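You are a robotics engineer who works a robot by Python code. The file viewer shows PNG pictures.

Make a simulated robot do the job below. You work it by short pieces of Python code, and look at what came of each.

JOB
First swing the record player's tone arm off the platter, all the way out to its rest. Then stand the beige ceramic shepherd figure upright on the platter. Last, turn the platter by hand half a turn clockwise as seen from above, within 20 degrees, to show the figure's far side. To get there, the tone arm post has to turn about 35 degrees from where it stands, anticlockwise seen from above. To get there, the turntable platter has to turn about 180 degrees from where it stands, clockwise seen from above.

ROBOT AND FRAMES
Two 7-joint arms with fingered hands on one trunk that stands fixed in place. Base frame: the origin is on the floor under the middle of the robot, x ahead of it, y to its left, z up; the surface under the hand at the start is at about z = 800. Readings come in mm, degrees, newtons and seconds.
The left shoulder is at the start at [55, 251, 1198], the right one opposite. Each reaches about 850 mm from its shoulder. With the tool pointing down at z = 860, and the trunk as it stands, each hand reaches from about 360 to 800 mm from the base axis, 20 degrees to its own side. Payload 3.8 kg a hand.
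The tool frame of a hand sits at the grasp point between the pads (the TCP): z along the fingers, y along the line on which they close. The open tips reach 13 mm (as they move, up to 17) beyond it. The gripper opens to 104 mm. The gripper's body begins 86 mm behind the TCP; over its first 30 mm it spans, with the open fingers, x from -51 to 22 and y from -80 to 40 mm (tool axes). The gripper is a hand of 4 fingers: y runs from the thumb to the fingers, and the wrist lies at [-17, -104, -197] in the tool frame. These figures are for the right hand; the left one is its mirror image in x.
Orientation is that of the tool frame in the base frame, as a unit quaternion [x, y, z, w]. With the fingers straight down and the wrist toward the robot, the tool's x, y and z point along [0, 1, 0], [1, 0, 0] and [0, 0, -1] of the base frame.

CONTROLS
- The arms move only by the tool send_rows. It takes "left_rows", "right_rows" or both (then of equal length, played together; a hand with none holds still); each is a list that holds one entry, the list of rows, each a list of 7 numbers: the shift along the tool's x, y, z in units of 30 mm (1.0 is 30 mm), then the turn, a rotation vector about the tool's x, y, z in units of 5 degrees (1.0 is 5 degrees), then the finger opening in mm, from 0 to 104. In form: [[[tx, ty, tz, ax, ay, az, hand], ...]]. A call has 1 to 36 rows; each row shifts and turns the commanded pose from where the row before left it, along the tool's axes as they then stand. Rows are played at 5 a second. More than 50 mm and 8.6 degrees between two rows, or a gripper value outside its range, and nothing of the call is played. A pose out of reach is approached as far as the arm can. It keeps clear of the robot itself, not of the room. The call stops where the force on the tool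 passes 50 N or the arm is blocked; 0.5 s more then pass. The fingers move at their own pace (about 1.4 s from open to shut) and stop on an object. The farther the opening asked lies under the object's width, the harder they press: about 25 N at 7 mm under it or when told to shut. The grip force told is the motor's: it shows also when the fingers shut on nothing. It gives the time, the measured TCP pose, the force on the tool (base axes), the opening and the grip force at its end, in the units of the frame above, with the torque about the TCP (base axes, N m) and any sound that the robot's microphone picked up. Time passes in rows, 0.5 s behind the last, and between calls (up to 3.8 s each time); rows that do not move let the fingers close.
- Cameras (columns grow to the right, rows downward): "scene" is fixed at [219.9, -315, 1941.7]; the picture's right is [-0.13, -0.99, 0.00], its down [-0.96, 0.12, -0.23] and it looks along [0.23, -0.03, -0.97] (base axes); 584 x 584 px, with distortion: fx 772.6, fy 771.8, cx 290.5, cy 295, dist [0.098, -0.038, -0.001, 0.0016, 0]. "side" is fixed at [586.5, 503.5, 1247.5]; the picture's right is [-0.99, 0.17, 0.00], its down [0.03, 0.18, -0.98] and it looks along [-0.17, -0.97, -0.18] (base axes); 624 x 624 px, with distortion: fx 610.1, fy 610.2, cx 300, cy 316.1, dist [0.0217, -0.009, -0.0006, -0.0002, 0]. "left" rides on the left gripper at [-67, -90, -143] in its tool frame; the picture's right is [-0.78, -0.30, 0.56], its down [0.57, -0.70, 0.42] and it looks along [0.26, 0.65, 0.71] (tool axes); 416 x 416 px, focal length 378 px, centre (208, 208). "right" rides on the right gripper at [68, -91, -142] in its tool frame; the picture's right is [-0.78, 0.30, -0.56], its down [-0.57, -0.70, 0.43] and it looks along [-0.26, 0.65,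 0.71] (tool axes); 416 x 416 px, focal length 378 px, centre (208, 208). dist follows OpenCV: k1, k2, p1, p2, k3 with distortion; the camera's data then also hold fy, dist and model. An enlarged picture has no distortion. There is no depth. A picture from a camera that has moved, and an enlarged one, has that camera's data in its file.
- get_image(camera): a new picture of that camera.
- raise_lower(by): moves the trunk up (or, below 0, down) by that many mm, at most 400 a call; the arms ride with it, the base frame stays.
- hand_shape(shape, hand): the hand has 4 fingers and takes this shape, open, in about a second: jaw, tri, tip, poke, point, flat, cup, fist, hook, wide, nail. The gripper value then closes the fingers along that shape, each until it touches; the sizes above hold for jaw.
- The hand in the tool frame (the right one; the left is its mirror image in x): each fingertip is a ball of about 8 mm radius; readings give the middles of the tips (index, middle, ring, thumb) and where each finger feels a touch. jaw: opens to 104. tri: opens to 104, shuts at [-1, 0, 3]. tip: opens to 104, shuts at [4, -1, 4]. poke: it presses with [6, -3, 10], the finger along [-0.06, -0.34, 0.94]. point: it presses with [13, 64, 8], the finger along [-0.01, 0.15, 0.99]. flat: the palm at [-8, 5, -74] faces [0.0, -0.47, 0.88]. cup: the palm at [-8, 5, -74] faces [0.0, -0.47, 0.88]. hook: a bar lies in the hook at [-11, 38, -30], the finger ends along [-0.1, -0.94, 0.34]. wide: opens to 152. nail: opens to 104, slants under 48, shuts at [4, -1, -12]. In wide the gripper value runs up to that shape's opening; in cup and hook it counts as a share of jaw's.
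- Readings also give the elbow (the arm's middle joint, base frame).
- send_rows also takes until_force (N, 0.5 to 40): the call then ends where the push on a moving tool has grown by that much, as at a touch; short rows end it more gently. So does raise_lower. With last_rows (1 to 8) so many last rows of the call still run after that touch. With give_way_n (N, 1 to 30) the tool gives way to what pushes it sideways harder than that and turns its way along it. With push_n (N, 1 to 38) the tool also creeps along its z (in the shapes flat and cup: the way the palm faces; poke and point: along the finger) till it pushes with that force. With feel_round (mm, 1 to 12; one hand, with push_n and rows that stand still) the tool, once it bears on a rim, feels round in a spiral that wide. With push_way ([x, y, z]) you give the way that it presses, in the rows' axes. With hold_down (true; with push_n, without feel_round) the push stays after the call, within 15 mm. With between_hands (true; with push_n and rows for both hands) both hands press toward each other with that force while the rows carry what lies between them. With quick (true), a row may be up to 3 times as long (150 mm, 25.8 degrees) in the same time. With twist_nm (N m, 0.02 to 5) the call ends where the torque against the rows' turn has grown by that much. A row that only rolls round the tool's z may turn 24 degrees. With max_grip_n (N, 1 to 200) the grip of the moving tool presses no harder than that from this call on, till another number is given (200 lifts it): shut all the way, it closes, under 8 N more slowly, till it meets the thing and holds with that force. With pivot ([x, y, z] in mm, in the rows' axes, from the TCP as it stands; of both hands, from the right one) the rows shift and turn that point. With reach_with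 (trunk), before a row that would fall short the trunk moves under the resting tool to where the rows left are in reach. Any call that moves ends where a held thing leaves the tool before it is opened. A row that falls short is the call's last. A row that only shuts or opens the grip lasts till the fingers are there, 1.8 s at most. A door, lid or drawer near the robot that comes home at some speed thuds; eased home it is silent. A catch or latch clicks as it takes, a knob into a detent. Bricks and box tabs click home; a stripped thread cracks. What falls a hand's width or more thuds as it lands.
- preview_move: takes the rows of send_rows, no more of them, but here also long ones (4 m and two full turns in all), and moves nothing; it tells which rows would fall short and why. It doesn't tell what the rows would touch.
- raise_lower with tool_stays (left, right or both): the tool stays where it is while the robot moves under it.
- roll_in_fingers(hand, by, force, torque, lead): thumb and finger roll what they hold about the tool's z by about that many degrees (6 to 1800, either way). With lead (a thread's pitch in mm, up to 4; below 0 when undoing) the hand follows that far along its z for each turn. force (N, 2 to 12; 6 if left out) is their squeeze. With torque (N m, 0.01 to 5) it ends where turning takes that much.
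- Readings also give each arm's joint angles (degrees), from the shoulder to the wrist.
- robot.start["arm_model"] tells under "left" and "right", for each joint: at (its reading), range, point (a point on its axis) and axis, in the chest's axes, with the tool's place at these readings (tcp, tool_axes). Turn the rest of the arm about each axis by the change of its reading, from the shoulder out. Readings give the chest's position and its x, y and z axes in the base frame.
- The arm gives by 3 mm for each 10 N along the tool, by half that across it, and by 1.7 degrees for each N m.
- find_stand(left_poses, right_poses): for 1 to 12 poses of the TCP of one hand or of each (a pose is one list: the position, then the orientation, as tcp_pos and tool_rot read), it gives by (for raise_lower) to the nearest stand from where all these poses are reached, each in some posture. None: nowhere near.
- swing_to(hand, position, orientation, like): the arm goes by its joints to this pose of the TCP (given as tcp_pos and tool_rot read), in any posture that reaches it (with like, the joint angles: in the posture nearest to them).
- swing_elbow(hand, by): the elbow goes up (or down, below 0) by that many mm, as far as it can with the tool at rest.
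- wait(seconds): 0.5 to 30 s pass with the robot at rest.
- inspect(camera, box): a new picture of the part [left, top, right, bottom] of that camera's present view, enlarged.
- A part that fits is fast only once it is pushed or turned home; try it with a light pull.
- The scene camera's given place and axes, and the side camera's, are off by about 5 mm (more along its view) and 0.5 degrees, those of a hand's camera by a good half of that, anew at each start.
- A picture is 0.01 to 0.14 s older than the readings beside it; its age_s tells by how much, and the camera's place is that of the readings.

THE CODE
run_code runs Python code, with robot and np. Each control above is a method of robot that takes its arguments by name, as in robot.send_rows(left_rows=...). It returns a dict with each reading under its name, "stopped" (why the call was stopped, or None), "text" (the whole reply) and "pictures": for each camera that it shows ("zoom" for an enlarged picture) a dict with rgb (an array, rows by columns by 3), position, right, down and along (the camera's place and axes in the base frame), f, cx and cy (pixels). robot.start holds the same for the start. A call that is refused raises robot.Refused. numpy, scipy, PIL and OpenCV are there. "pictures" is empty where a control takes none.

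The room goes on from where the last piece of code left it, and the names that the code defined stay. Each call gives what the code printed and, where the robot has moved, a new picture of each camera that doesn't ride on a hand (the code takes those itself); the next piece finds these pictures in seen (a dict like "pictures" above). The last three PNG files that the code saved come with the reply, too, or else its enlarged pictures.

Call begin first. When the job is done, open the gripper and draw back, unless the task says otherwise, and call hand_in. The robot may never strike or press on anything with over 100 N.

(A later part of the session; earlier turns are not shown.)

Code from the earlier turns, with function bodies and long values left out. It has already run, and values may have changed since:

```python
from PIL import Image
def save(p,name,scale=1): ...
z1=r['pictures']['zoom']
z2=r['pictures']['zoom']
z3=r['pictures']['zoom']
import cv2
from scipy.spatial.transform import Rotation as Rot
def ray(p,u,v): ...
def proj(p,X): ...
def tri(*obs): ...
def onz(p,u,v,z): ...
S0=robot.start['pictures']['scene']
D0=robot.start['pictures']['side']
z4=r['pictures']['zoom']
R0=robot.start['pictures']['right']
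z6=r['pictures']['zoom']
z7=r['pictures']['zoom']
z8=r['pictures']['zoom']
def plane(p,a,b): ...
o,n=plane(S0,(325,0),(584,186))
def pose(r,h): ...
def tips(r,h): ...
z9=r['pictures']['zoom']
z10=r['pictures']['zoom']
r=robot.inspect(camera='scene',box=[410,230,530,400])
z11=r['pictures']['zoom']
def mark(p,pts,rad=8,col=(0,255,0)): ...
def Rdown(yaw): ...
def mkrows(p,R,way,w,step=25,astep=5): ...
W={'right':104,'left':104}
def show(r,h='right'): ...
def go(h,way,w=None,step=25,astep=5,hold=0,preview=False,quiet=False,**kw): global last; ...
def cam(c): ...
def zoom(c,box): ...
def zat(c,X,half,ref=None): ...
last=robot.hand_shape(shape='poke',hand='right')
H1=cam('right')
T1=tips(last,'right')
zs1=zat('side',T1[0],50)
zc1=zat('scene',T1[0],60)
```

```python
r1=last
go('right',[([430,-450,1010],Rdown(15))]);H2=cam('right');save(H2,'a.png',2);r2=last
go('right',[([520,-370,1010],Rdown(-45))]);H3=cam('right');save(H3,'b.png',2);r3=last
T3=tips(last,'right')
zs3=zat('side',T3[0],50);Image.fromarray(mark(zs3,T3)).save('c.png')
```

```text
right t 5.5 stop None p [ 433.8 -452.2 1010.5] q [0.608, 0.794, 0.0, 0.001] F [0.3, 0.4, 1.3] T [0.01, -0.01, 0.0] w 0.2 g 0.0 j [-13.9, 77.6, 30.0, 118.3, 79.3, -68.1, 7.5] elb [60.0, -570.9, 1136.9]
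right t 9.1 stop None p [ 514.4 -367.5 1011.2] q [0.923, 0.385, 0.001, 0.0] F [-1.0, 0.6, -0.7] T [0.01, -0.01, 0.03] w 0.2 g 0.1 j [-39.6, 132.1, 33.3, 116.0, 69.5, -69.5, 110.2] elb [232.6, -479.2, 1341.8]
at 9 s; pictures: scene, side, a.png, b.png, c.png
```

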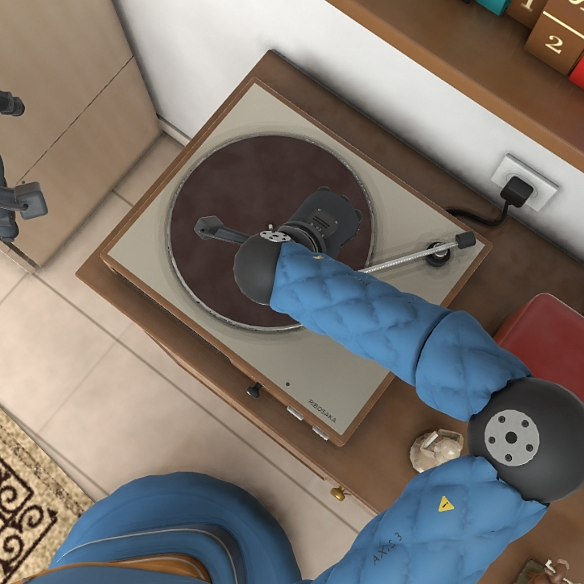

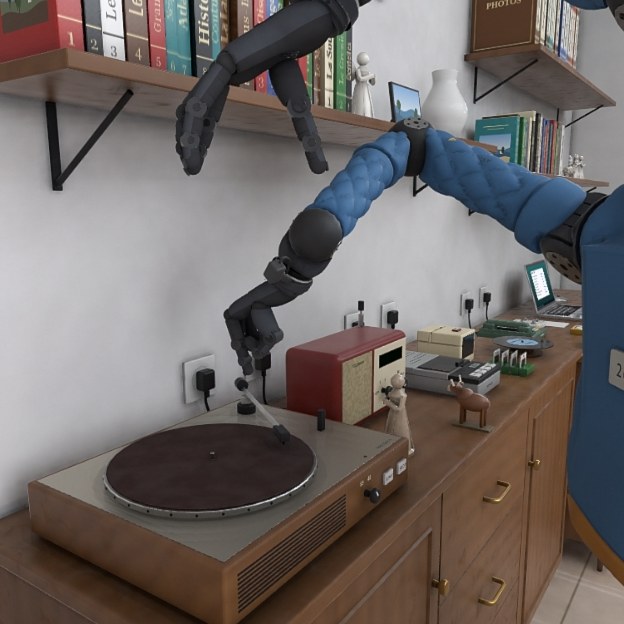

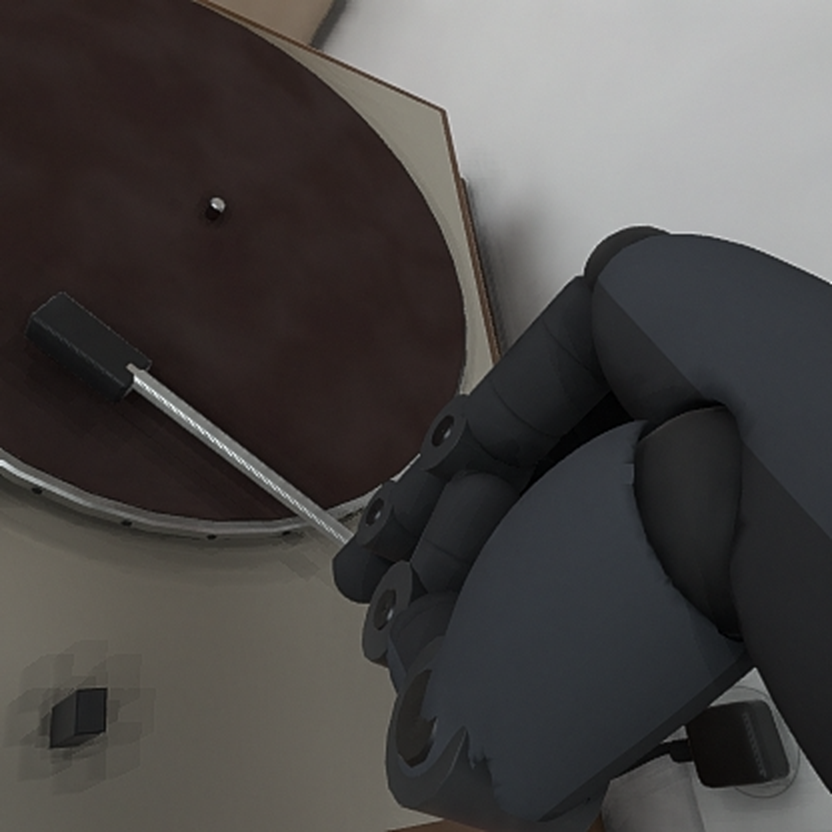

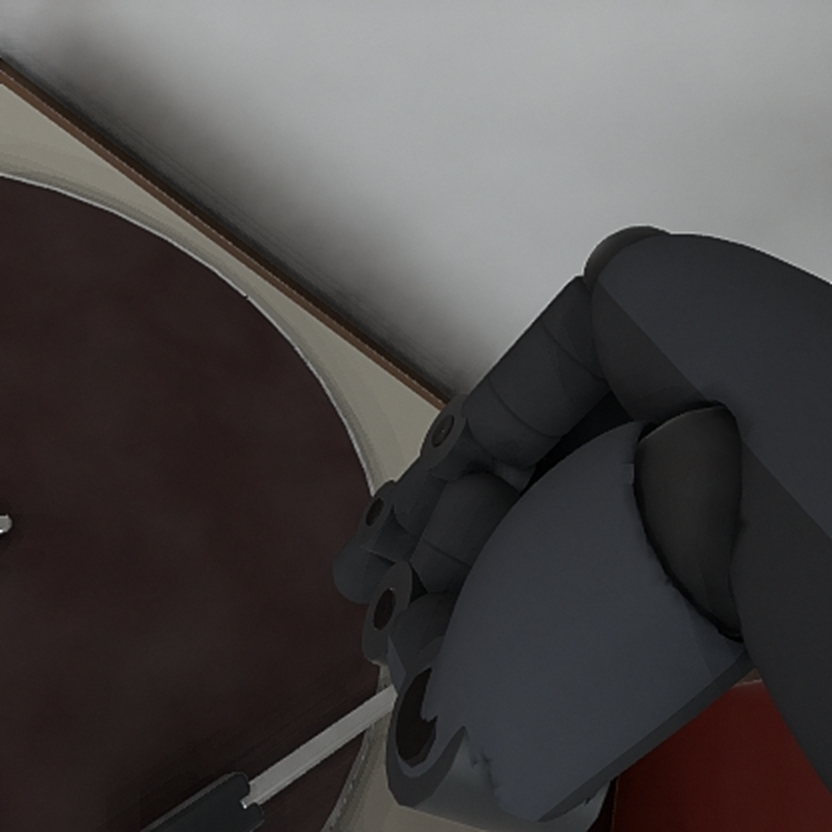

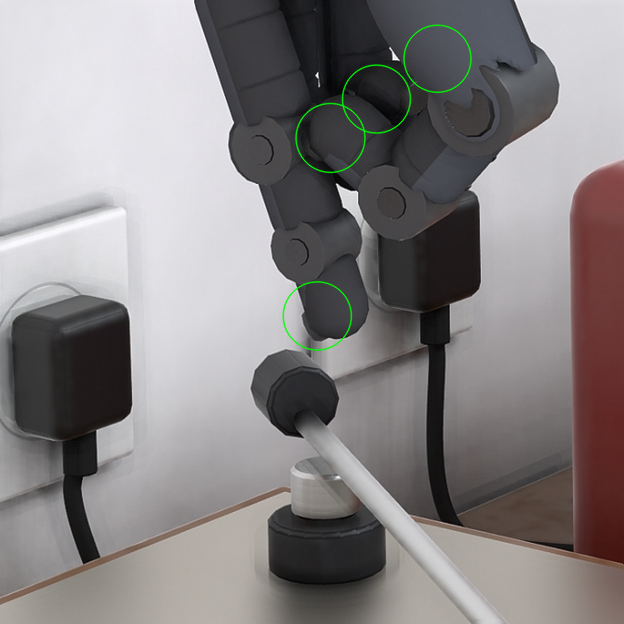

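```python
from scipy.optimize import least_squares
last=robot.wait(seconds=0.5);show(last)
feat={
'spindle':[('scene',z6,430/1.5,413.5/1.5),('side',z7,476.5/1.5,363/1.5),('right',R0,19.5,99),('right',H1,117,168.5),('right',H2,108.5,102),('right',H3,2,261)],
'notch':[('scene',z6,577/1.5,640/1.5),('side',z8,416/1.5,355/1.5),('right',H1,114.5,269),('right',H2,64,183.5),('right',H3,121,402)],
'rest':[('scene',z6,808/1.5,834/1.5),('side',z8,750/1.5,235/1.5),('right',H2,46,351),('right',R0,15,284)],
'cornerFL':[('scene',S0,254,82),('side',D0,37,481),('right',R0,112,31.5),('right',H1,188,71.5),('right',H2,220.5,55.5)],
'post':[('scene',z3,453,133),('side',z2,147,197),('right',R0,165.5,257)],
'cw':[('scene',z3,518,105),('side',z2,126,139),('right',R0,198,261.5)],
'cornerBR':[('scene',z3,569,121),('side',z8,114/1.5,155/1.5),('right',R0,203,287.5)],
'cornerNL':[('scene',S0,107,255),('side',z7,522/1.5,787/1.5)],
'fighead':[('scene',z4,358,255),('side',z1,300,162)],
}
known=[('side',zs3,329,307,T3[0]),('side',zs1,328,303,T1[0]),('side',z9,514,490,tips(robot.start,'right')[3]),('side',z10,526,432,tips(robot.start,'left')[3])]
def corr(p,c):
    B=np.c_[p['right'],p['down'],p['along']];q=dict(p)
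    B2=B@Rot.from_rotvec(np.radians(c[3:])).as_matrix()
    q['position']=p['position']+B@c[:3];q['right'],q['down'],q['along']=B2.T;return q
names=list(feat);cams=['scene','side','right']
def unpack(x): return {c:x[6*i:6*i+6] for i,c in enumerate(cams)},{n:x[18+3*i:21+3*i] for i,n in enumerate(names)}
def res(x):
    C,P=unpack(x);o=[]
    for n in names:
        for c,p,u,v in feat[n]:
            oo,d=ray(corr(p,C[c]),u,v);o+=list(np.cross(d,P[n]-oo)/0.8)
    for c,p,u,v,X in known:
        oo,d=ray(corr(p,C[c]),u,v);o+=list(np.cross(d,X-oo)/1.5)
    for c in cams:
        s=1 if c!='right' else 0.55
        o+=list(C[c]/np.array([5,5,8,.5,.5,.5])/s)
    return np.array(o)
x0=np.r_[np.zeros(18),np.concatenate([tri(*[(p,u,v) for c,p,u,v in feat[n]])[0] for n in names])]
sol=least_squares(res,x0);CC,PP=unpack(sol.x)
for c in cams: print(c,np.round(CC[c],2).tolist())
for n in names: print(n,PP[n],tri(*[(corr(p,CC[c]),u,v) for c,p,u,v in feat[n]])[1])
```

```text
right t 9.6 stop None p [ 514.6 -368.7 1011.2] q [0.923, 0.385, 0.001, 0.0] F [0.4, -0.4, -0.3] T [0.05, 0.02, -0.02] w 0.2 g 0.1 j [-39.5, 131.9, 33.3, 116.1, 69.4, -69.6, 110.3] elb [232.0, -476.7, 1343.8]
scene [-5.55, 0.24, -0.34, 0.22, -0.65, -0.04]
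side [-0.06, 1.16, -7.16, -0.05, -0.2, 0.54]
right [4.27, -2.14, 6.18, 0.05, 0.13, 0.04]
spindle [ 576.7 -314.2  903.6] [0.0, 0.3, 0.4, 0.6, 0.3, 0.7]
notch [ 476.8 -357.3  920.9] [0.8, 0.5, 0.5, 0.6, 0.8]
rest [ 396.7 -429.8  915.9] [0.7, 0.8, 0.5, 0.5]
cornerFL [ 813.1 -316.9  882.3] [0.3, 0.6, 0.5, 0.4, 1.0]
post [ 509.6 -544.2  909.8] [0.2, 1.5, 1.7]
cw [ 516.5 -576.6  924.7] [0.2, 0.8, 0.9]
cornerBR [ 517.3 -613.6  882.2] [1.0, 0.3, 1.0]
cornerNL [571.6 -77.7 881.2] [0.4, 0.4]
fighead [ 240.4 -504.8  934. ] [0.3, 0.3]
at 10 s; pictures: scene, side
```

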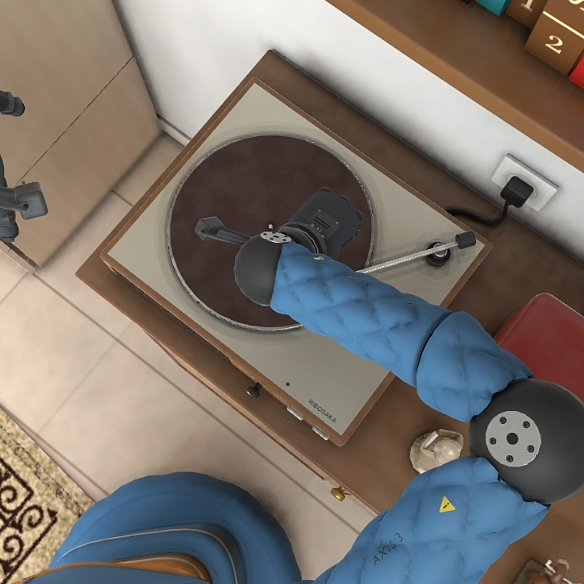

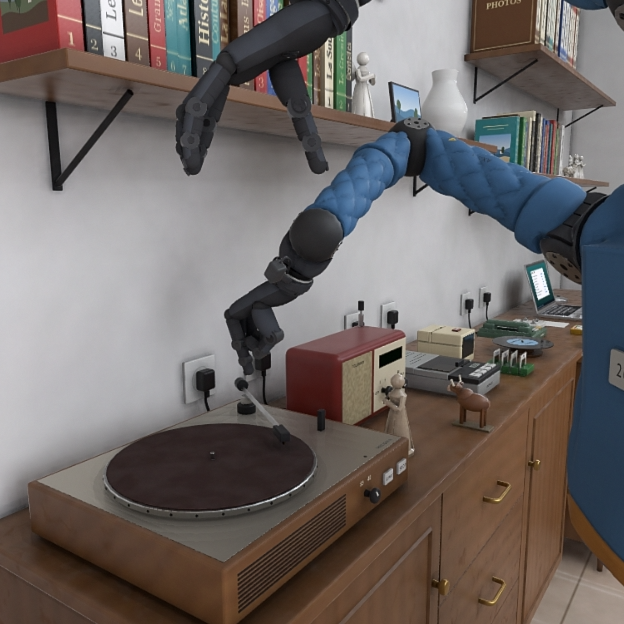

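```python
_cam,_zoom=cam,zoom
def fix(p,c): return corr(p,CC[c]) if c in CC else p
def cam(c): return fix(_cam(c),c)
def zoom(c,box): return fix(_zoom(c,box),c)
S0c,D0c=fix(S0,'scene'),fix(D0,'side')
def zat(c,X,half,ref=None):
    p=ref if ref is not None else (S0c if c=='scene' else D0c if c=='side' else cam(c))
    u,v=proj(p,X);n=p['rgb'].shape[0]
    u=min(max(u,half),n-half);v=min(max(v,half),n-half)
    return zoom(c,[u-half,v-half,u+half,v+half])
z6c,z8c,z7c=fix(z6,'scene'),fix(z8,'side'),fix(z7,'side')
for uv in [(485,648),(498,686),(585,620),(594,660)]: print('head corner',onz(z6c,uv[0]/1.5,uv[1]/1.5,921))
o,d=ray(z8c,468/1.5,483/1.5);print('head bottom',o+d*(-323-o[1])/d[1])
o,d=ray(z8c,458/1.5,503/1.5);print('stylus bottom',o+d*(-331-o[1])/d[1])
o,d=ray(z7c,477/1.5,388/1.5);print('spindle foot',o+d*(-311-o[1])/d[1])
POST=PP['post'][:2]
def armpt(ang,r,off,z):
    a=np.radians(ang);e=np.array([np.cos(a),np.sin(a)]);t=np.array([-np.sin(a),np.cos(a)])
    return np.r_[POST+r*e+off*t,z]
TIP=np.array([7.1,0.4,3.2])
def tcp_for(tip,R): return np.array(tip)-R.apply(TIP)
Rp=Rdown(15)
t0=armpt(100,204,-30,913);print(t0)
go('right',[(tcp_for(t0+[0,0,70],Rp),Rp)],hold=2)
go('right',[(tcp_for(t0+[0,0,25],Rp),Rp)],step=12,hold=2)
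T=tips(last,'right');print(T[0])
Image.fromarray(mark(zat('side',T[0],50),T[:1])).save('a.png')
h=cam('right');Image.fromarray(mark(h,[T[0],t0])).resize((832,832)).save('b.png')
```

```text
head corner [ 478.9 -323.4  921. ]
head corner [ 464.1 -326.3  921. ]
head corner [ 484.7 -360.9  921. ]
head corner [ 469.3 -362.2  921. ]
head bottom [ 471.6 -323.   908.5]
stylus bottom [ 472.4 -331.   901.4]
spindle foot [ 576.9 -311.   895.7]
[ 503.8 -338.1  913. ]
right t 13.1 stop None p [ 507.4 -344.5  986.9] q [0.612, 0.791, -0.004, 0.0] F [0.2, 0.8, -0.3] T [0.0, -0.01, 0.01] w 0.2 g 0.0 j [-36.4, 118.6, 26.2, 115.5, 75.0, -33.8, 43.0] elb [181.7, -529.9, 1307.2]
right t 14.4 stop None p [ 504.7 -346.   940.5] q [0.608, 0.794, 0.002, -0.002] F [0.0, -0.4, 0.3] T [0.0, 0.01, 0.0] w 0.2 g 0.1 j [-44.6, 118.2, 27.0, 114.6, 64.5, -29.2, 49.9] elb [196.4, -528.1, 1285.9]
[ 503.2 -339.   937.3]
at 14 s; pictures: scene, side, a.png, b.png
```

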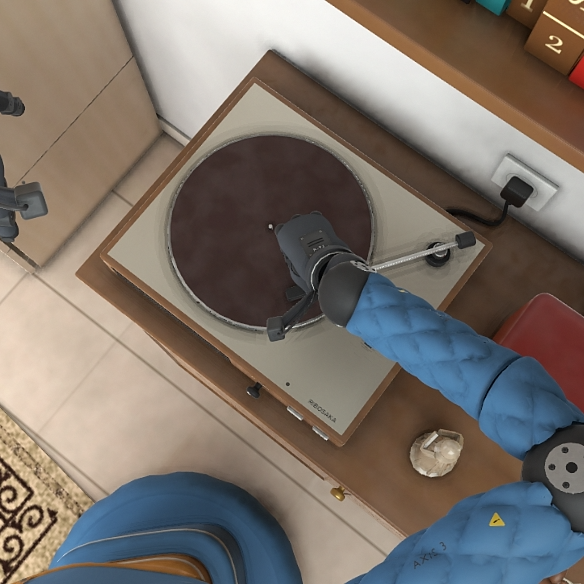

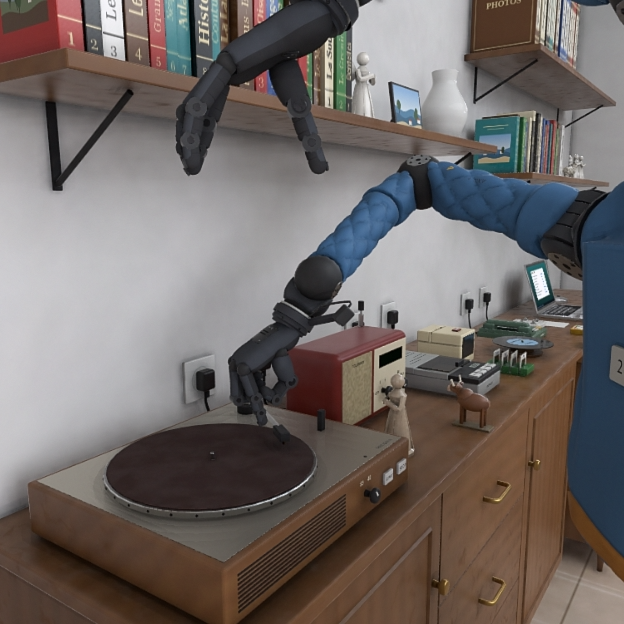

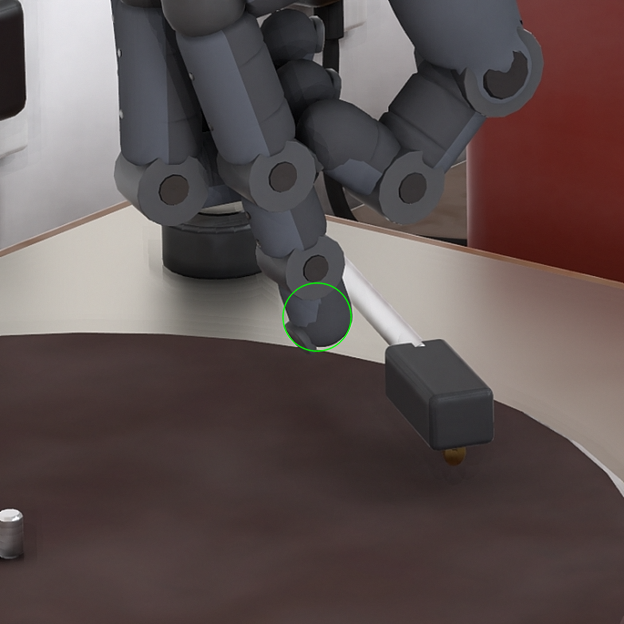

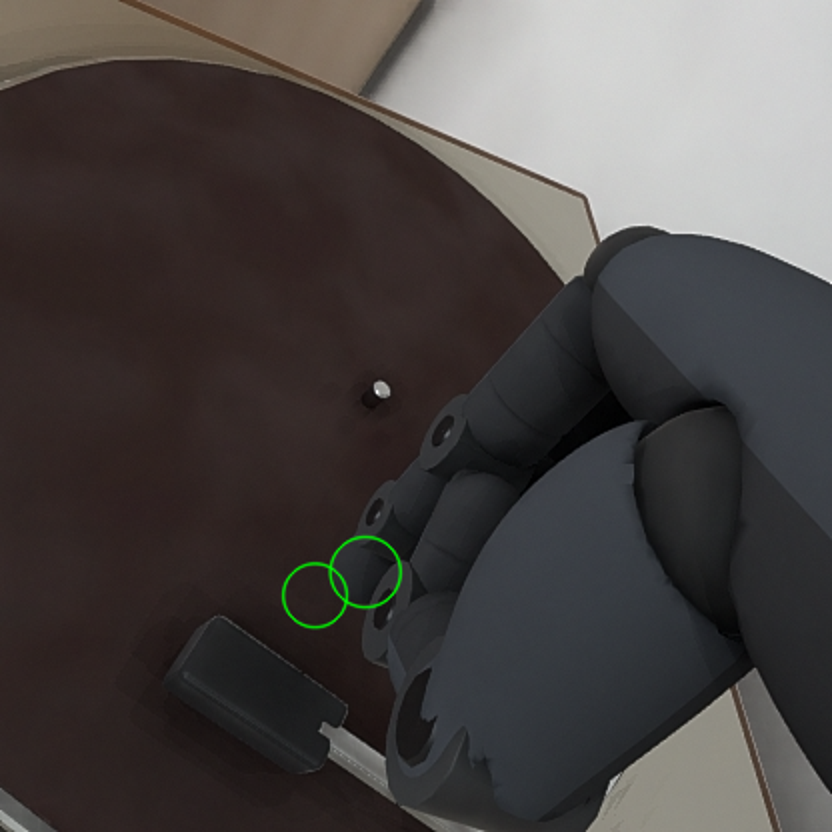

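```python
ZT=914.5
go('right',[(tcp_for(armpt(100,204,-28,ZT),Rp),Rp)],step=6,hold=2,until_force=4)
print(tips(last,'right')[0])
way=[(tcp_for(armpt(a,204,-15.7,ZT),Rp),Rp) for a in np.arange(98,116.1,1.0)]
go('right',way,step=6,hold=2,until_force=6)
print(last['text'])
T=tips(last,'right');print(T[0])
Image.fromarray(mark(zat('side',T[0],50),T[:1])).save('a.png')
h=cam('right');Image.fromarray(mark(h,[T[0]])).resize((832,832)).save('b.png')
```

```text
right t 15.9 stop None p [ 503.  -345.9  917. ] q [0.608, 0.794, -0.001, 0.0] F [-0.7, 0.1, -0.7] T [-0.06, 0.0, 0.03] w 0.2 g 0.1 j [-49.3, 118.2, 28.5, 113.9, 58.5, -28.4, 54.2] elb [203.5, -528.2, 1277.8]
[ 501.5 -338.9  913.8]
right t 20.9 stop None p [ 435.7 -361.3  918.8] q [0.608, 0.794, -0.001, 0.001] F [0.4, -0.6, 0.0] T [0.01, 0.02, 0.03] w 0.2 g 0.1 j [-35.5, 100.5, 20.0, 126.8, 55.6, -38.4, 45.7] elb [119.7, -567.1, 1232.0]
time_s: 20.9
left_tcp_pos: [531.1, -79.8, 1286.3]
left_tool_rot: [0.707, 0.707, 0.001, 0.0]
left_contact_force: [-0.4, 0.7, -0.8]
left_mean force: [-0.1, 0.11, -0.15]
left_wrist_torque: [0.01, 0.01, -0.02]
left_width: 103.5
left_gripper_force: 0.1
left_shape: jaw
left_fingertips: [[-11.6, 58.4, 3.0], [10.6, 60.7, 4.2], [34.9, 59.3, -0.4], [-0.3, -59.7, 0.9]]
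left_joint angles: [128.4, -3.1, -82.9, 62.8, -96.8, 94.5, -114.5]
left_elbow: [318.0, 202.6, 1376.3]
right_tcp_pos: [435.7, -361.3, 918.8]
right_tool_rot: [0.608, 0.794, -0.001, 0.001]
right_contact_force: [0.4, -0.6, 0.0]
right_mean force: [0.03, -0.18, 0.07]
right_wrist_torque: [0.01, 0.02, 0.03]
right_width: 0.2
right_gripper_force: 0.1
right_shape: poke
right_fingertips: [[7.1, 0.4, 3.2], [-10.8, -3.6, -46.2], [-29.5, -7.2, -53.2], [7.0, -4.3, -40.2]]
right_joint angles: [-35.5, 100.5, 20.0, 126.8, 55.6, -38.4, 45.7]
right_elbow: [119.7, -567.1, 1232.0]
right joints allow a turn about the tool's z of: [130.0, -10.0]
trunk travel left (down, up): [-350.0, 406.0]
chest position: [33.2, -8.3, 1198.6]
chest axes: [[0.9958, 0.0006, -0.0912], [0.0, 1.0, 0.0065], [0.0912, -0.0065, 0.9958]]
[ 434.2 -354.4  915.6]
at 21 s; pictures: scene, side, a.png, b.png
```

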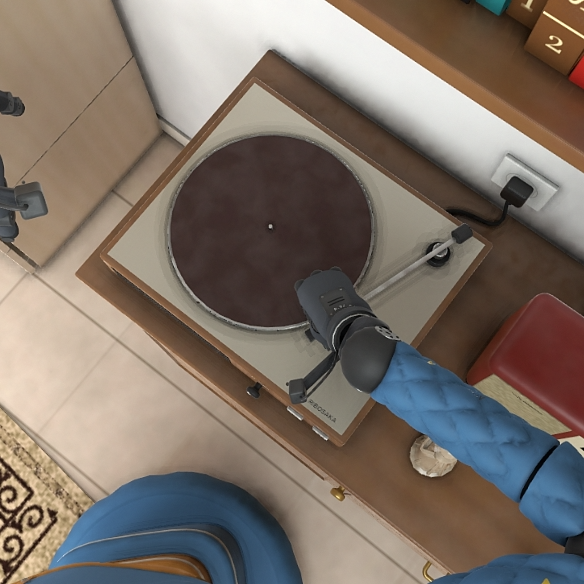

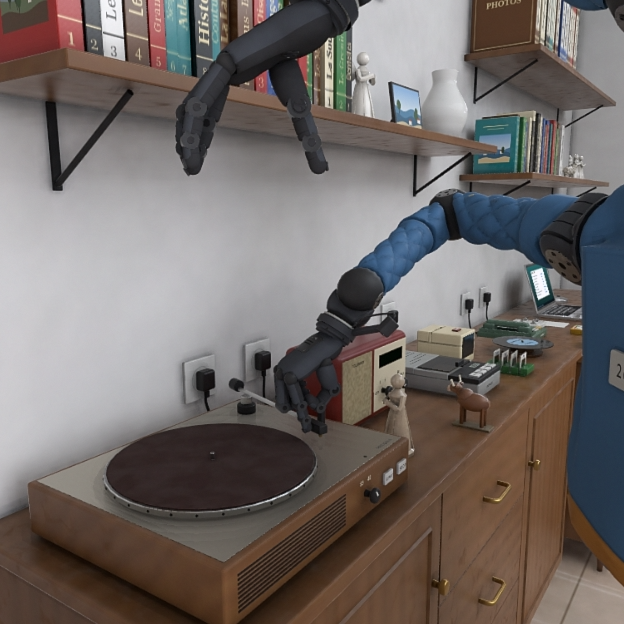

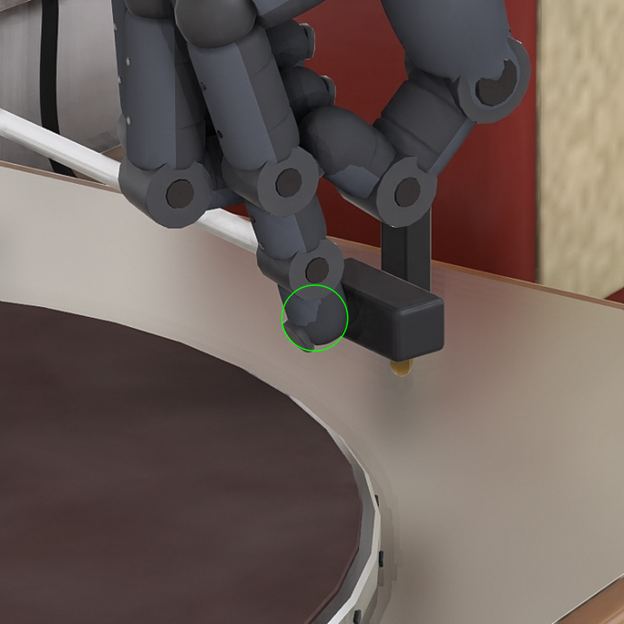

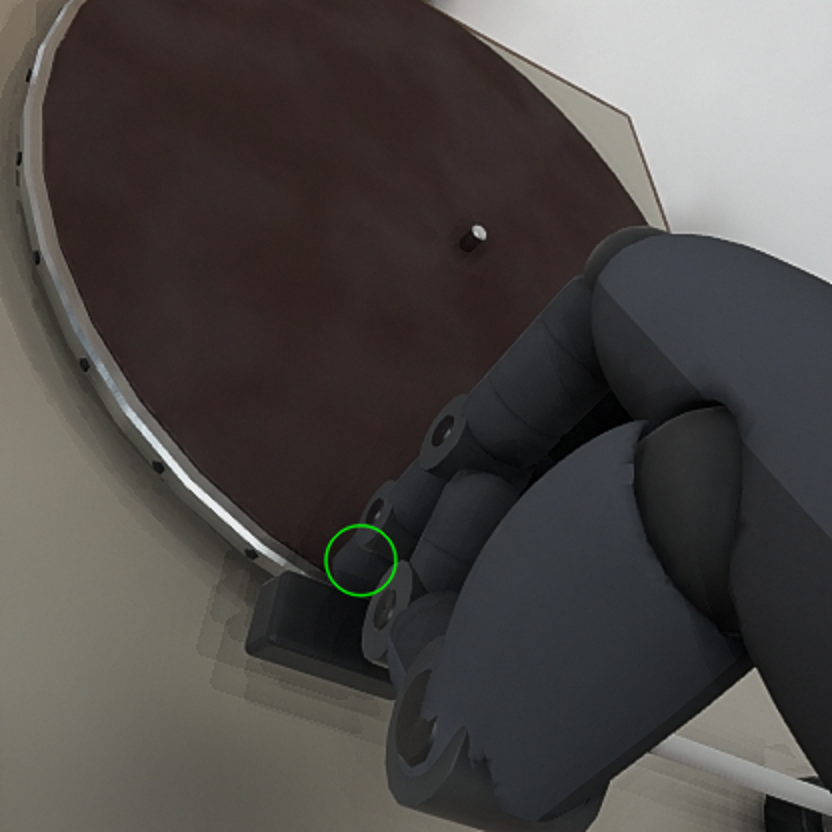

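```python
def tipang():
    t=tips(last,'right')[0];d=t[:2]-POST;return np.degrees(np.arctan2(d[1],d[0]))+np.degrees(np.arcsin(15.7/np.linalg.norm(d))),t
way=[(tcp_for(armpt(a,204,-15.7,ZT-0.5),Rp),Rp) for a in np.arange(117,129.1,1.0)]
go('right',way,step=6,hold=2,until_force=4);print(tipang())
if not last['stopped']:
    way=[(tcp_for(armpt(a,204,-15.7,ZT-0.5),Rp),Rp) for a in np.arange(129.3,135.1,0.3)]
    go('right',way,step=6,hold=3,until_force=2.5);print(tipang(),last.get('right_mean force'))
T=tips(last,'right');print(T[0])
Image.fromarray(mark(zat('side',T[0],50),T[:1])).save('a.png')
save(zoom('scene',[300,200,490,390]),'b.png',1.5)
```

```text
right t 24.1 stop None p [ 393.9 -381.   917.9] q [0.608, 0.794, -0.001, 0.001] F [0.1, 0.4, 0.4] T [-0.02, -0.02, 0.04] w 0.2 g 0.1 j [-31.2, 77.8, 25.1, 131.8, 59.1, -53.9, 26.0] elb [43.0, -569.1, 1136.4]
(np.float64(128.90988320197727), array([ 392.4, -374.1,  914.7]))
right t 28.9 stop None p [ 378.9 -396.6  917.1] q [0.611, 0.792, 0.004, -0.001] F [-0.1, 0.5, 0.4] T [0.0, 0.05, -0.02] w 0.2 g 0.0 j [-34.8, 70.2, 31.8, 132.5, 61.0, -57.3, 18.6] elb [14.3, -556.5, 1107.8]
   right_touch [[3.4, -5.5, 3.1], None, None, None]
(np.float64(134.94140497118482), array([ 377.5, -389.6,  913.9])) [0.24, 0.26, 0.21]
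[ 377.5 -389.6  913.9]
at 29 s; pictures: scene, side, a.png, b.png
```

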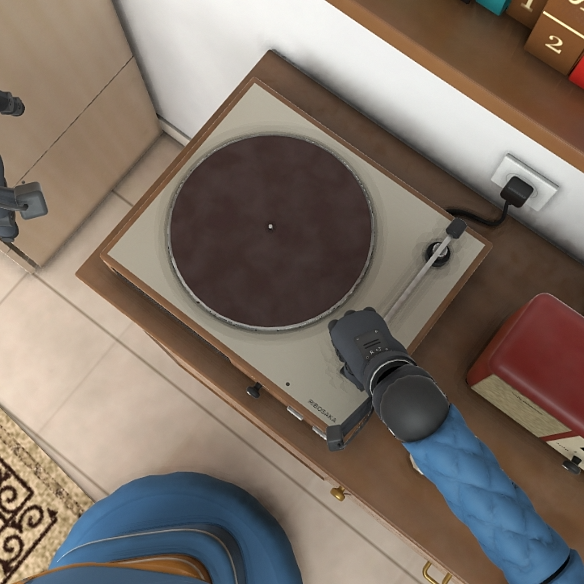

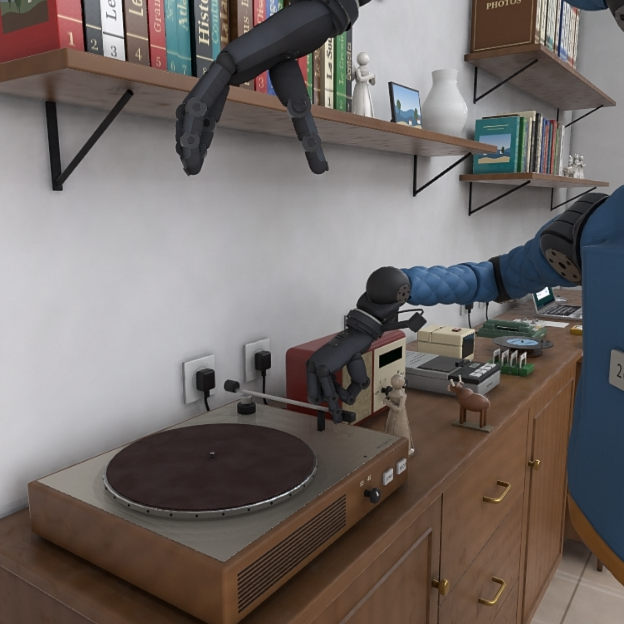

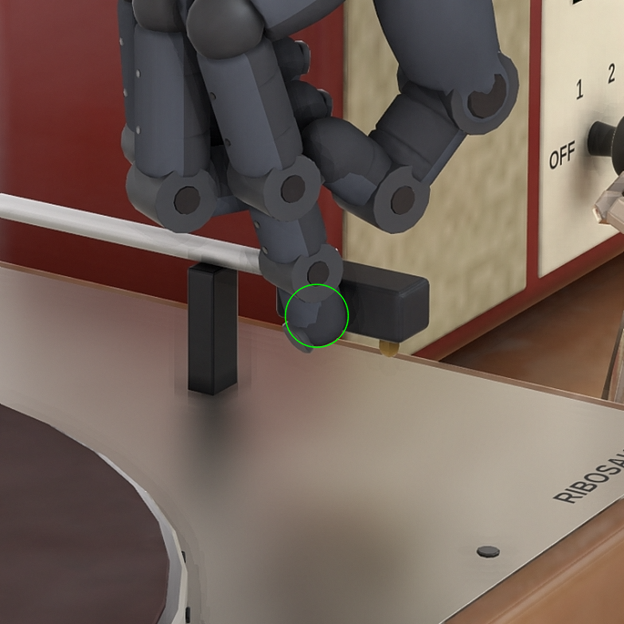

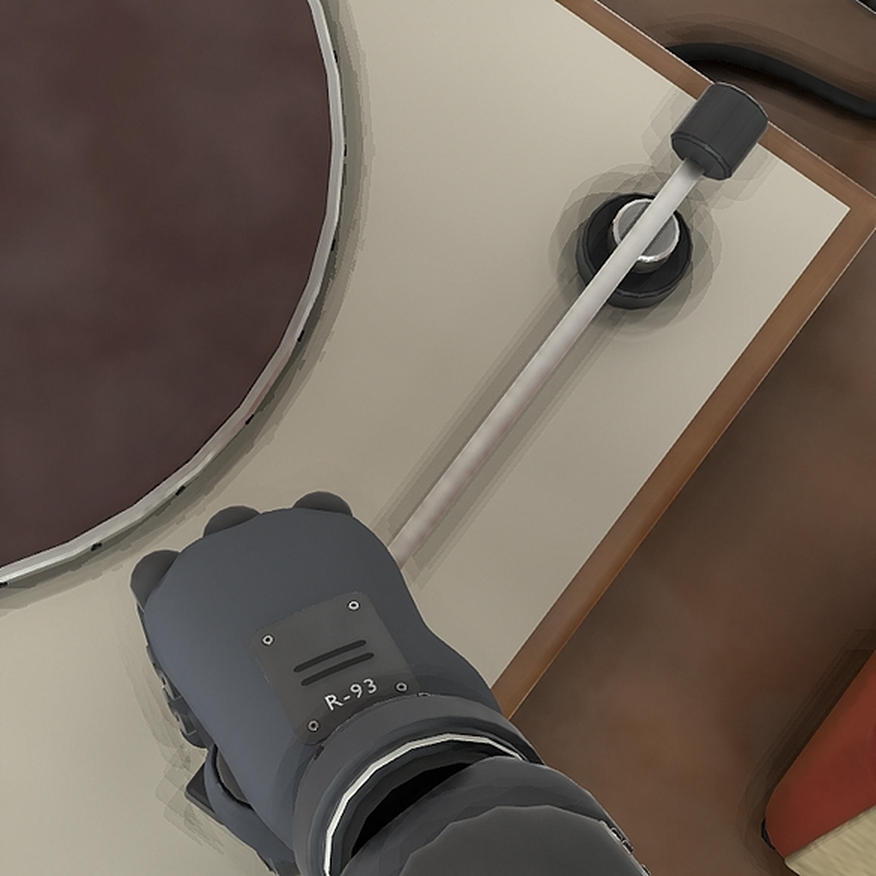

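```python
zb=zoom('scene',[300,200,490,390])
way=[(tcp_for(armpt(a,204,-15.7,ZT-0.5),Rp),Rp) for a in np.arange(135.1,136.01,0.15)]
go('right',way,step=6,hold=3,until_force=2.0);print(tipang(),last.get('right_mean force'))
za=zoom('scene',[300,200,490,390])
Image.fromarray(np.hstack([zb['rgb'],za['rgb']])).save('a.png')
```

```text
right t 30.6 stop stopped in row 6 (right hand): the force on the tool changed by as much as was asked; the commanded pose now lies on the row's line, as far along as the tool got p [ 379.6 -396.   917.9] q [0.609, 0.793, -0.002, 0.0] F [2.2, 0.8, 0.3] T [0.02, 0.0, 0.01] w 0.2 g 0.0 j [-34.9, 70.4, 32.0, 132.8, 61.0, -58.0, 18.6] elb [14.2, -559.6, 1109.7]
   right_touch [[4.6, -4.8, 3.2], None, None, None]
(np.float64(134.7015479365899), array([ 378.1, -389. ,  914.7])) None
at 31 s; pictures: scene, side, a.png
```

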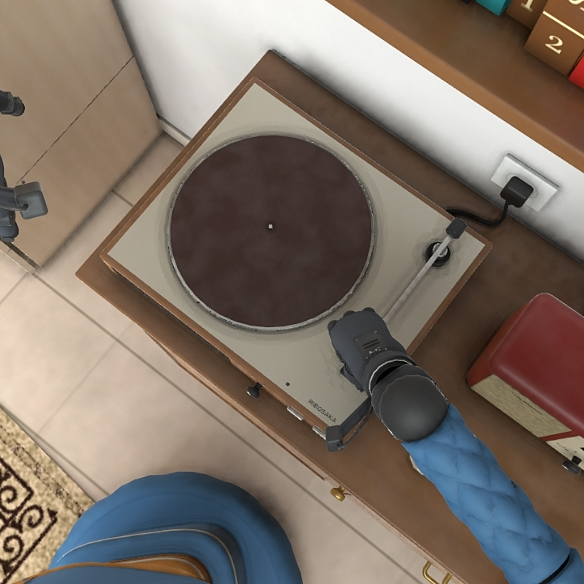

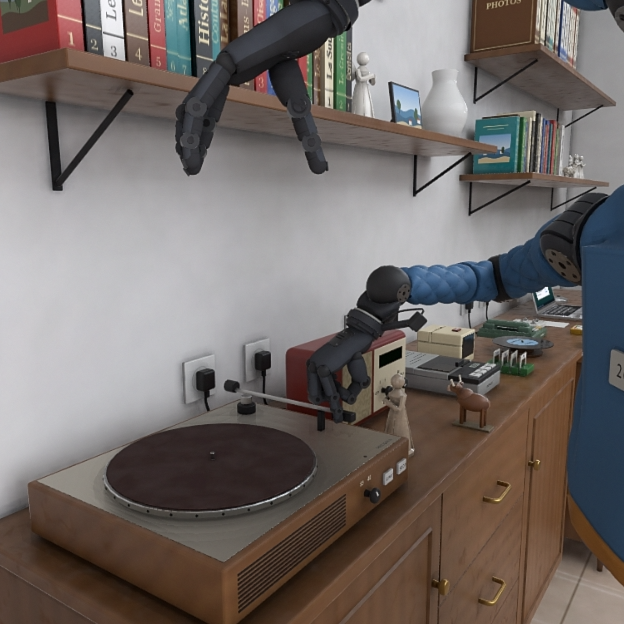

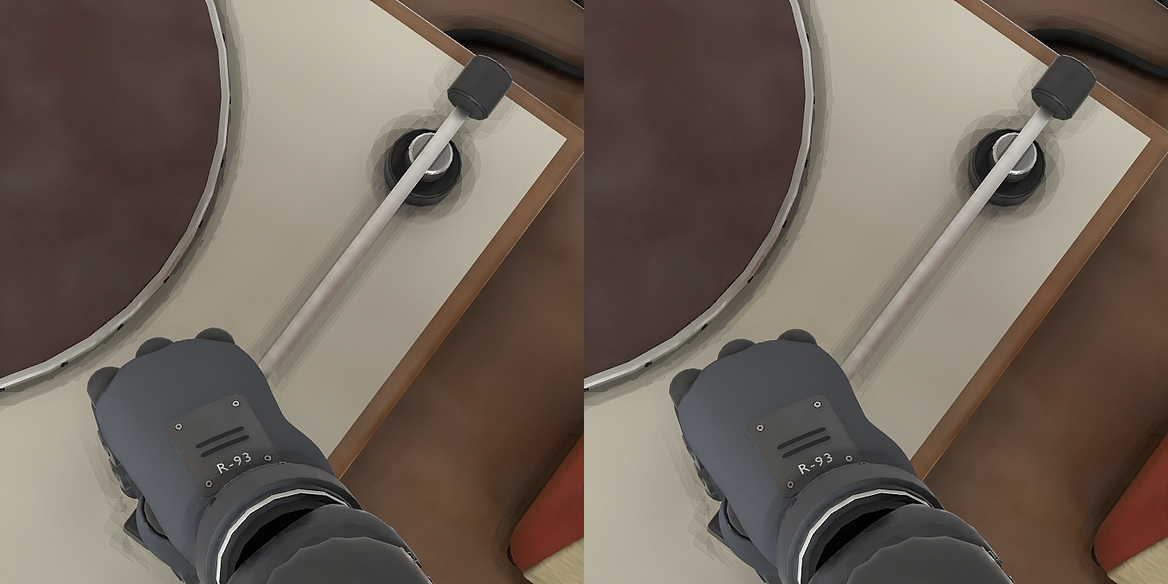

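```python
go('right',[(tcp_for(armpt(131,204,-15.7,ZT+1),Rp),Rp)],step=4,quiet=True)
go('right',[(tcp_for(armpt(129,204,-15.7,960),Rp),Rp),([440,-350,1030],Rp)],step=15,hold=2)
FIG=PP['fighead'].copy()
za=zoom('scene',[300,200,490,390]);save(za,'a.png',1.3)
zf=zoom('scene',[390,405,487,502]);save(zf,'b.png',1.5)
zg=zoom('side',[345,362,449,466]);save(zg,'c.png',1.5)
```

```text
right t 34.4 stop None p [ 440.8 -348.4 1028. ] q [0.609, 0.793, 0.003, -0.002] F [0.8, -0.6, -0.6] T [0.02, 0.03, -0.03] w 0.2 g 0.0 j [-25.1, 98.9, 32.6, 128.6, 77.1, -54.9, 34.9] elb [111.3, -566.9, 1241.8]
at 34 s; pictures: scene, side, a.png, b.png, c.png
```

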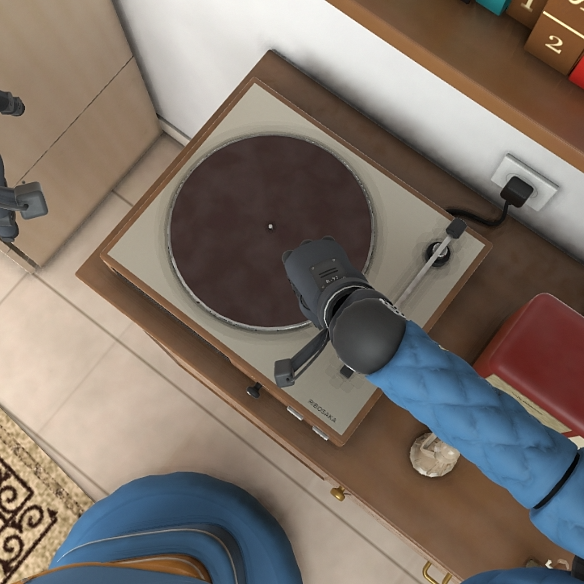

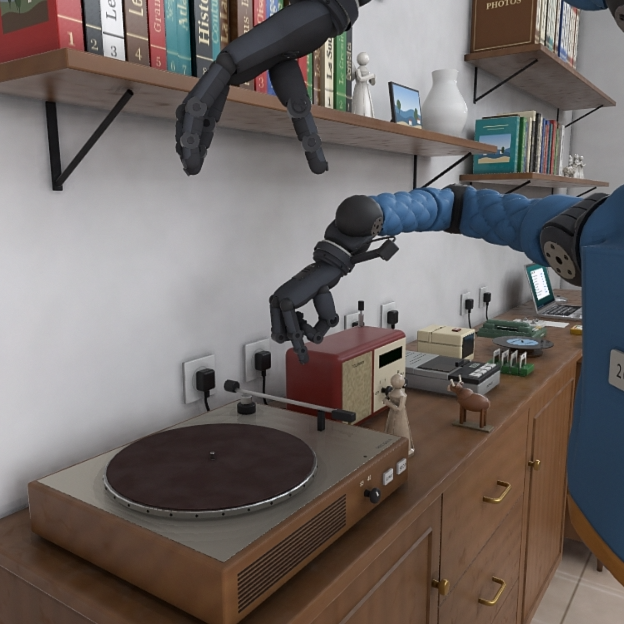

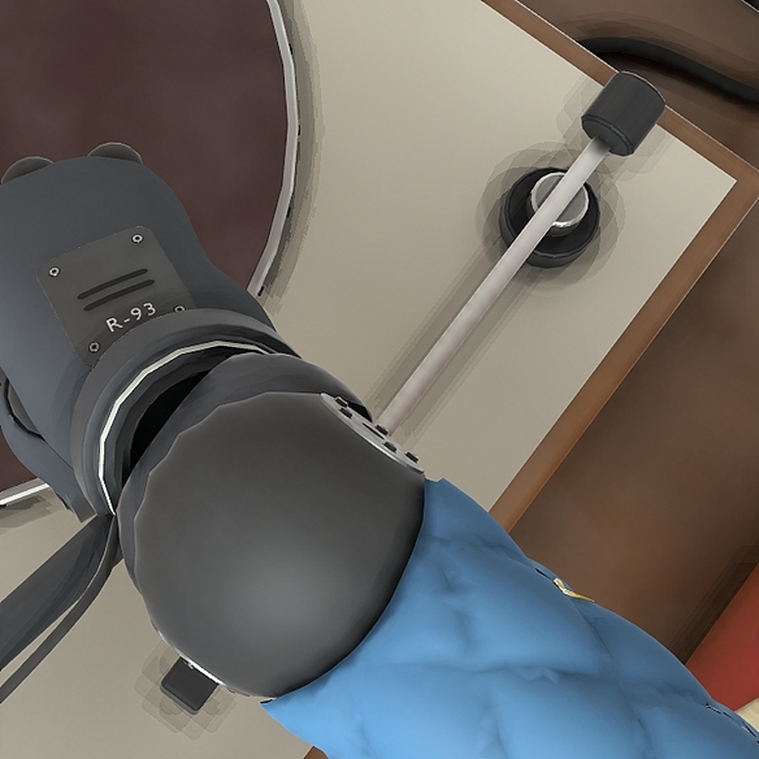

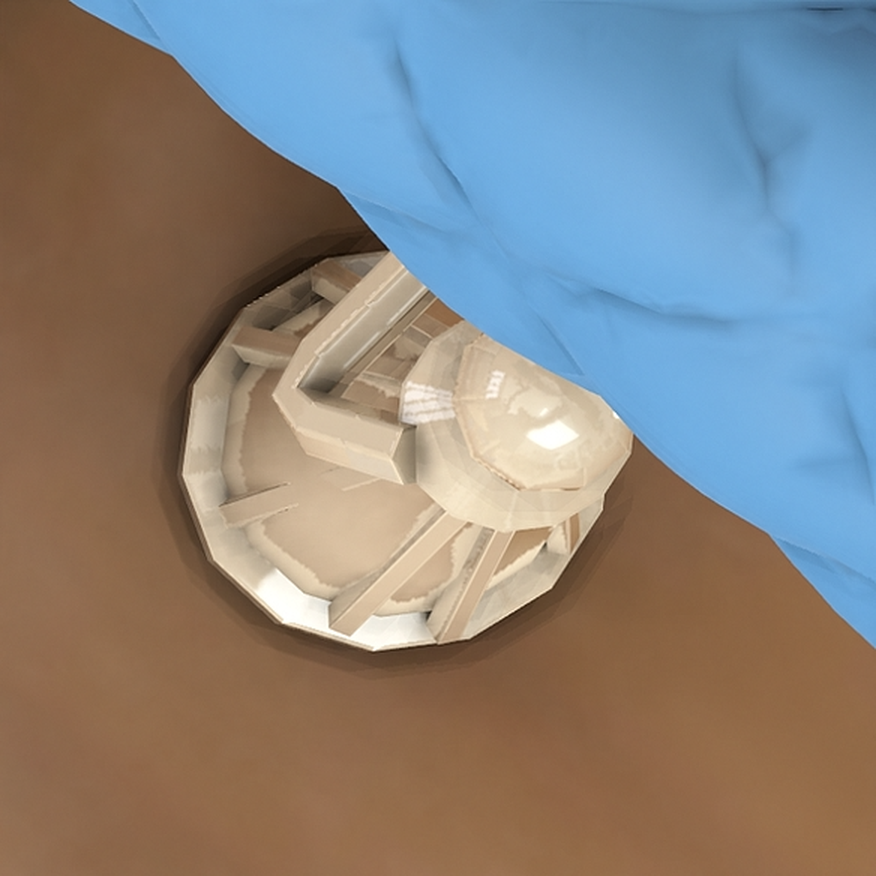

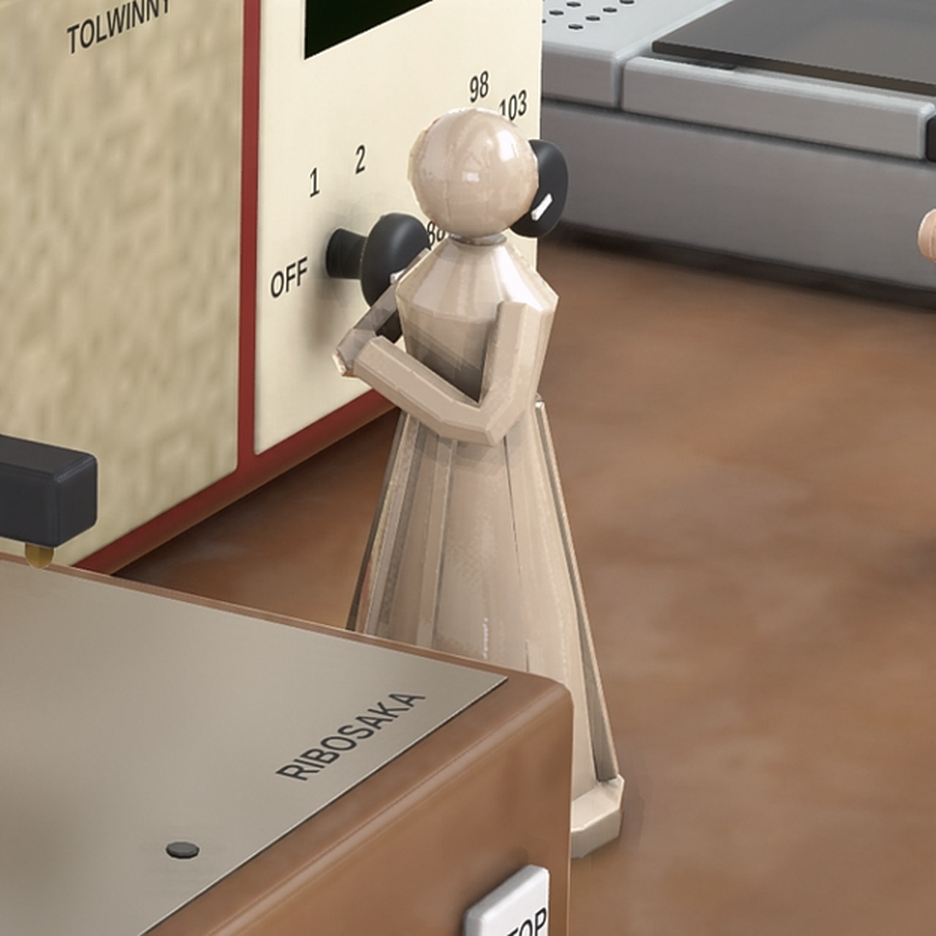

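```python
z4c=fix(z4,'scene');z1c=fix(z1,'side')
def onplane(p,u,v,X0):
    o,d=ray(p,u,v);n=np.array(X0)-o;n[2]=0;n/=np.linalg.norm(n);return o+d*((np.array(X0)-o)@n)/(d@n)
for nm,uv in dict(top=(473,108),hl=(410,173),hr=(537,173),neck=(477,238),shl=(397,290),shr=(558,297),waistr=(535,400),waistl=(415,410),skl=(362,630),skr=(595,780),baser=(624,785),basebot=(621,828)).items():
    print(nm,onplane(zg,uv[0]/1.5,uv[1]/1.5,FIG))
print('hands',tri((z4c,275,145),(zg,345/1.5,358/1.5)))
print('l elbow',tri((z4c,178,255),(zg,492/1.5,425/1.5)))
print('l shoulder',tri((z4c,258,293),(zg,520/1.5,305/1.5)))
print('r elbow',onz(z4c,430,170,888),'r shoulder',onz(z4c,428,240,912))
pts=np.array([onz(z4c,u,v,808) for u,v in [(97,305),(105,243),(140,190),(118,368),(170,415),(236,435),(305,425),(362,390)]])
print(pts)
A=np.c_[2*pts[:,:2],np.ones(len(pts))];s=np.linalg.lstsq(A,(pts[:,:2]**2).sum(1),rcond=None)[0];print('base',s[:2],np.sqrt(s[2]+s[0]**2+s[1]**2))
print('radio top corner',tri((S0c,492,378),(D0c,342,353)), tri((S0c,540,295),(D0c,290,350)))
print('ox',onz(S0c,550,572,880))
print('antenna top',ray(D0c,361,301))
```

```text
top [ 240.6 -504.9  947.2]
hl [ 252.1 -508.8  933.3]
hr [ 228.4 -500.7  934.3]
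neck [ 239.3 -504.5  920.4]
shl [ 254.2 -509.5  908.9]
shr [ 224.  -499.2  908.7]
waistr [ 227.9 -500.5  887. ]
waistl [ 250.4 -508.2  883.9]
skl [ 259.7 -511.4  836.6]
skr [ 214.9 -496.1  807. ]
baser [ 209.4 -494.2  806.3]
basebot [ 209.8 -494.4  797. ]
hands (array([ 266.6, -499.4,  898.5]), [1.4, 1.4])
l elbow (array([ 245.7, -476.7,  891.1]), [0.6, 0.6])
l shoulder (array([ 236.1, -488.2,  911.3]), [0.3, 0.3])
r elbow [ 256.7 -531.5  888. ] r shoulder [ 242.4 -523.6  912. ]
[[ 239.8 -470.8  808. ]
 [ 252.8 -474.7  808. ]
 [ 263.2 -484.2  808. ]
 [ 225.9 -473.2  808. ]
 [ 214.6 -482.8  808. ]
 [ 208.6 -496.4  808. ]
 [ 208.8 -511.6  808. ]
 [ 214.6 -525.3  808. ]]
base [ 238.6 -503. ] 31.663135634690768
radio top corner (array([ 323.7, -565. ,  974.9]), [4.6, 4.6]) (array([ 415.9, -644.8,  967.8]), [1.8, 1.8])
ox [  77.4 -612.3  880. ]
antenna top (array([ 587.8,  510.6, 1247.6]), array([-0.3, -1. , -0.2]))
at 34 s; pictures: none, as the robot has not moved
```

```python
last=robot.hand_shape(shape='tri',hand='right');print(last['right_width'],last['right_fingertips'])
for w in [70,50,30,15]:
    last=robot.send_rows(right_rows=[[[0,0,0,0,0,0,w],[0,0,0,0,0,0,w]]]);print(w,last['right_width'],last['right_fingertips'])
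W['right']=15
T=tips(last,'right')
Image.fromarray(mark(zat('side',T[0]+[-10,0,30],55),T)).save('a.png')
h=cam('right');Image.fromarray(mark(h,T)).resize((832,832)).save('b.png')
FIG=np.array([239.7,-504.2,921.])
for yaw in (10,25,45):
    go('right',[([330,-440,1040],Rdown(yaw)),(FIG+[0,0,110],Rdown(yaw)),(FIG,Rdown(yaw))],preview=True)
```

```text
94.7 [[12.2, 54.4, 3.7], [-11.7, 58.5, 4.3], [-29.5, -7.2, -53.2], [-0.1, -57.1, 2.3]]
70 69.6 [[10.4, 42.5, 3.6], [-11.1, 43.1, 3.5], [-29.5, -7.2, -53.2], [0.4, -43.0, 3.0]]
50 49.2 [[10.2, 32.2, 4.2], [-10.5, 33.1, 4.1], [-29.5, -7.2, -53.2], [-0.8, -33.2, 3.1]]
30 30.7 [[9.1, 23.0, 3.9], [-10.9, 23.2, 3.8], [-29.5, -7.2, -53.2], [0.4, -24.5, 2.5]]
15 14.9 [[8.8, 15.0, 3.3], [-10.9, 14.0, 2.8], [-29.5, -7.2, -53.2], [0.1, -13.5, 1.6]]
every row is in reach
right fingertips at the last pose, as now bent (base frame): [[253.0, -495.0, 921.0], [256.0, -514.0, 921.0], [238.0, -536.0, 978.0], [226.0, -508.0, 922.0]]
every row is in reach
right fingertips at the last pose, as now bent (base frame): [[250.0, -492.0, 921.0], [257.0, -510.0, 921.0], [246.0, -536.0, 978.0], [227.0, -512.0, 922.0]]
every row is in reach
right fingertips at the last pose, as now bent (base frame): [[245.0, -489.0, 921.0], [258.0, -503.0, 921.0], [256.0, -531.0, 978.0], [230.0, -515.0, 922.0]]
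at 41 s; pictures: scene, side, a.png, b.png
```

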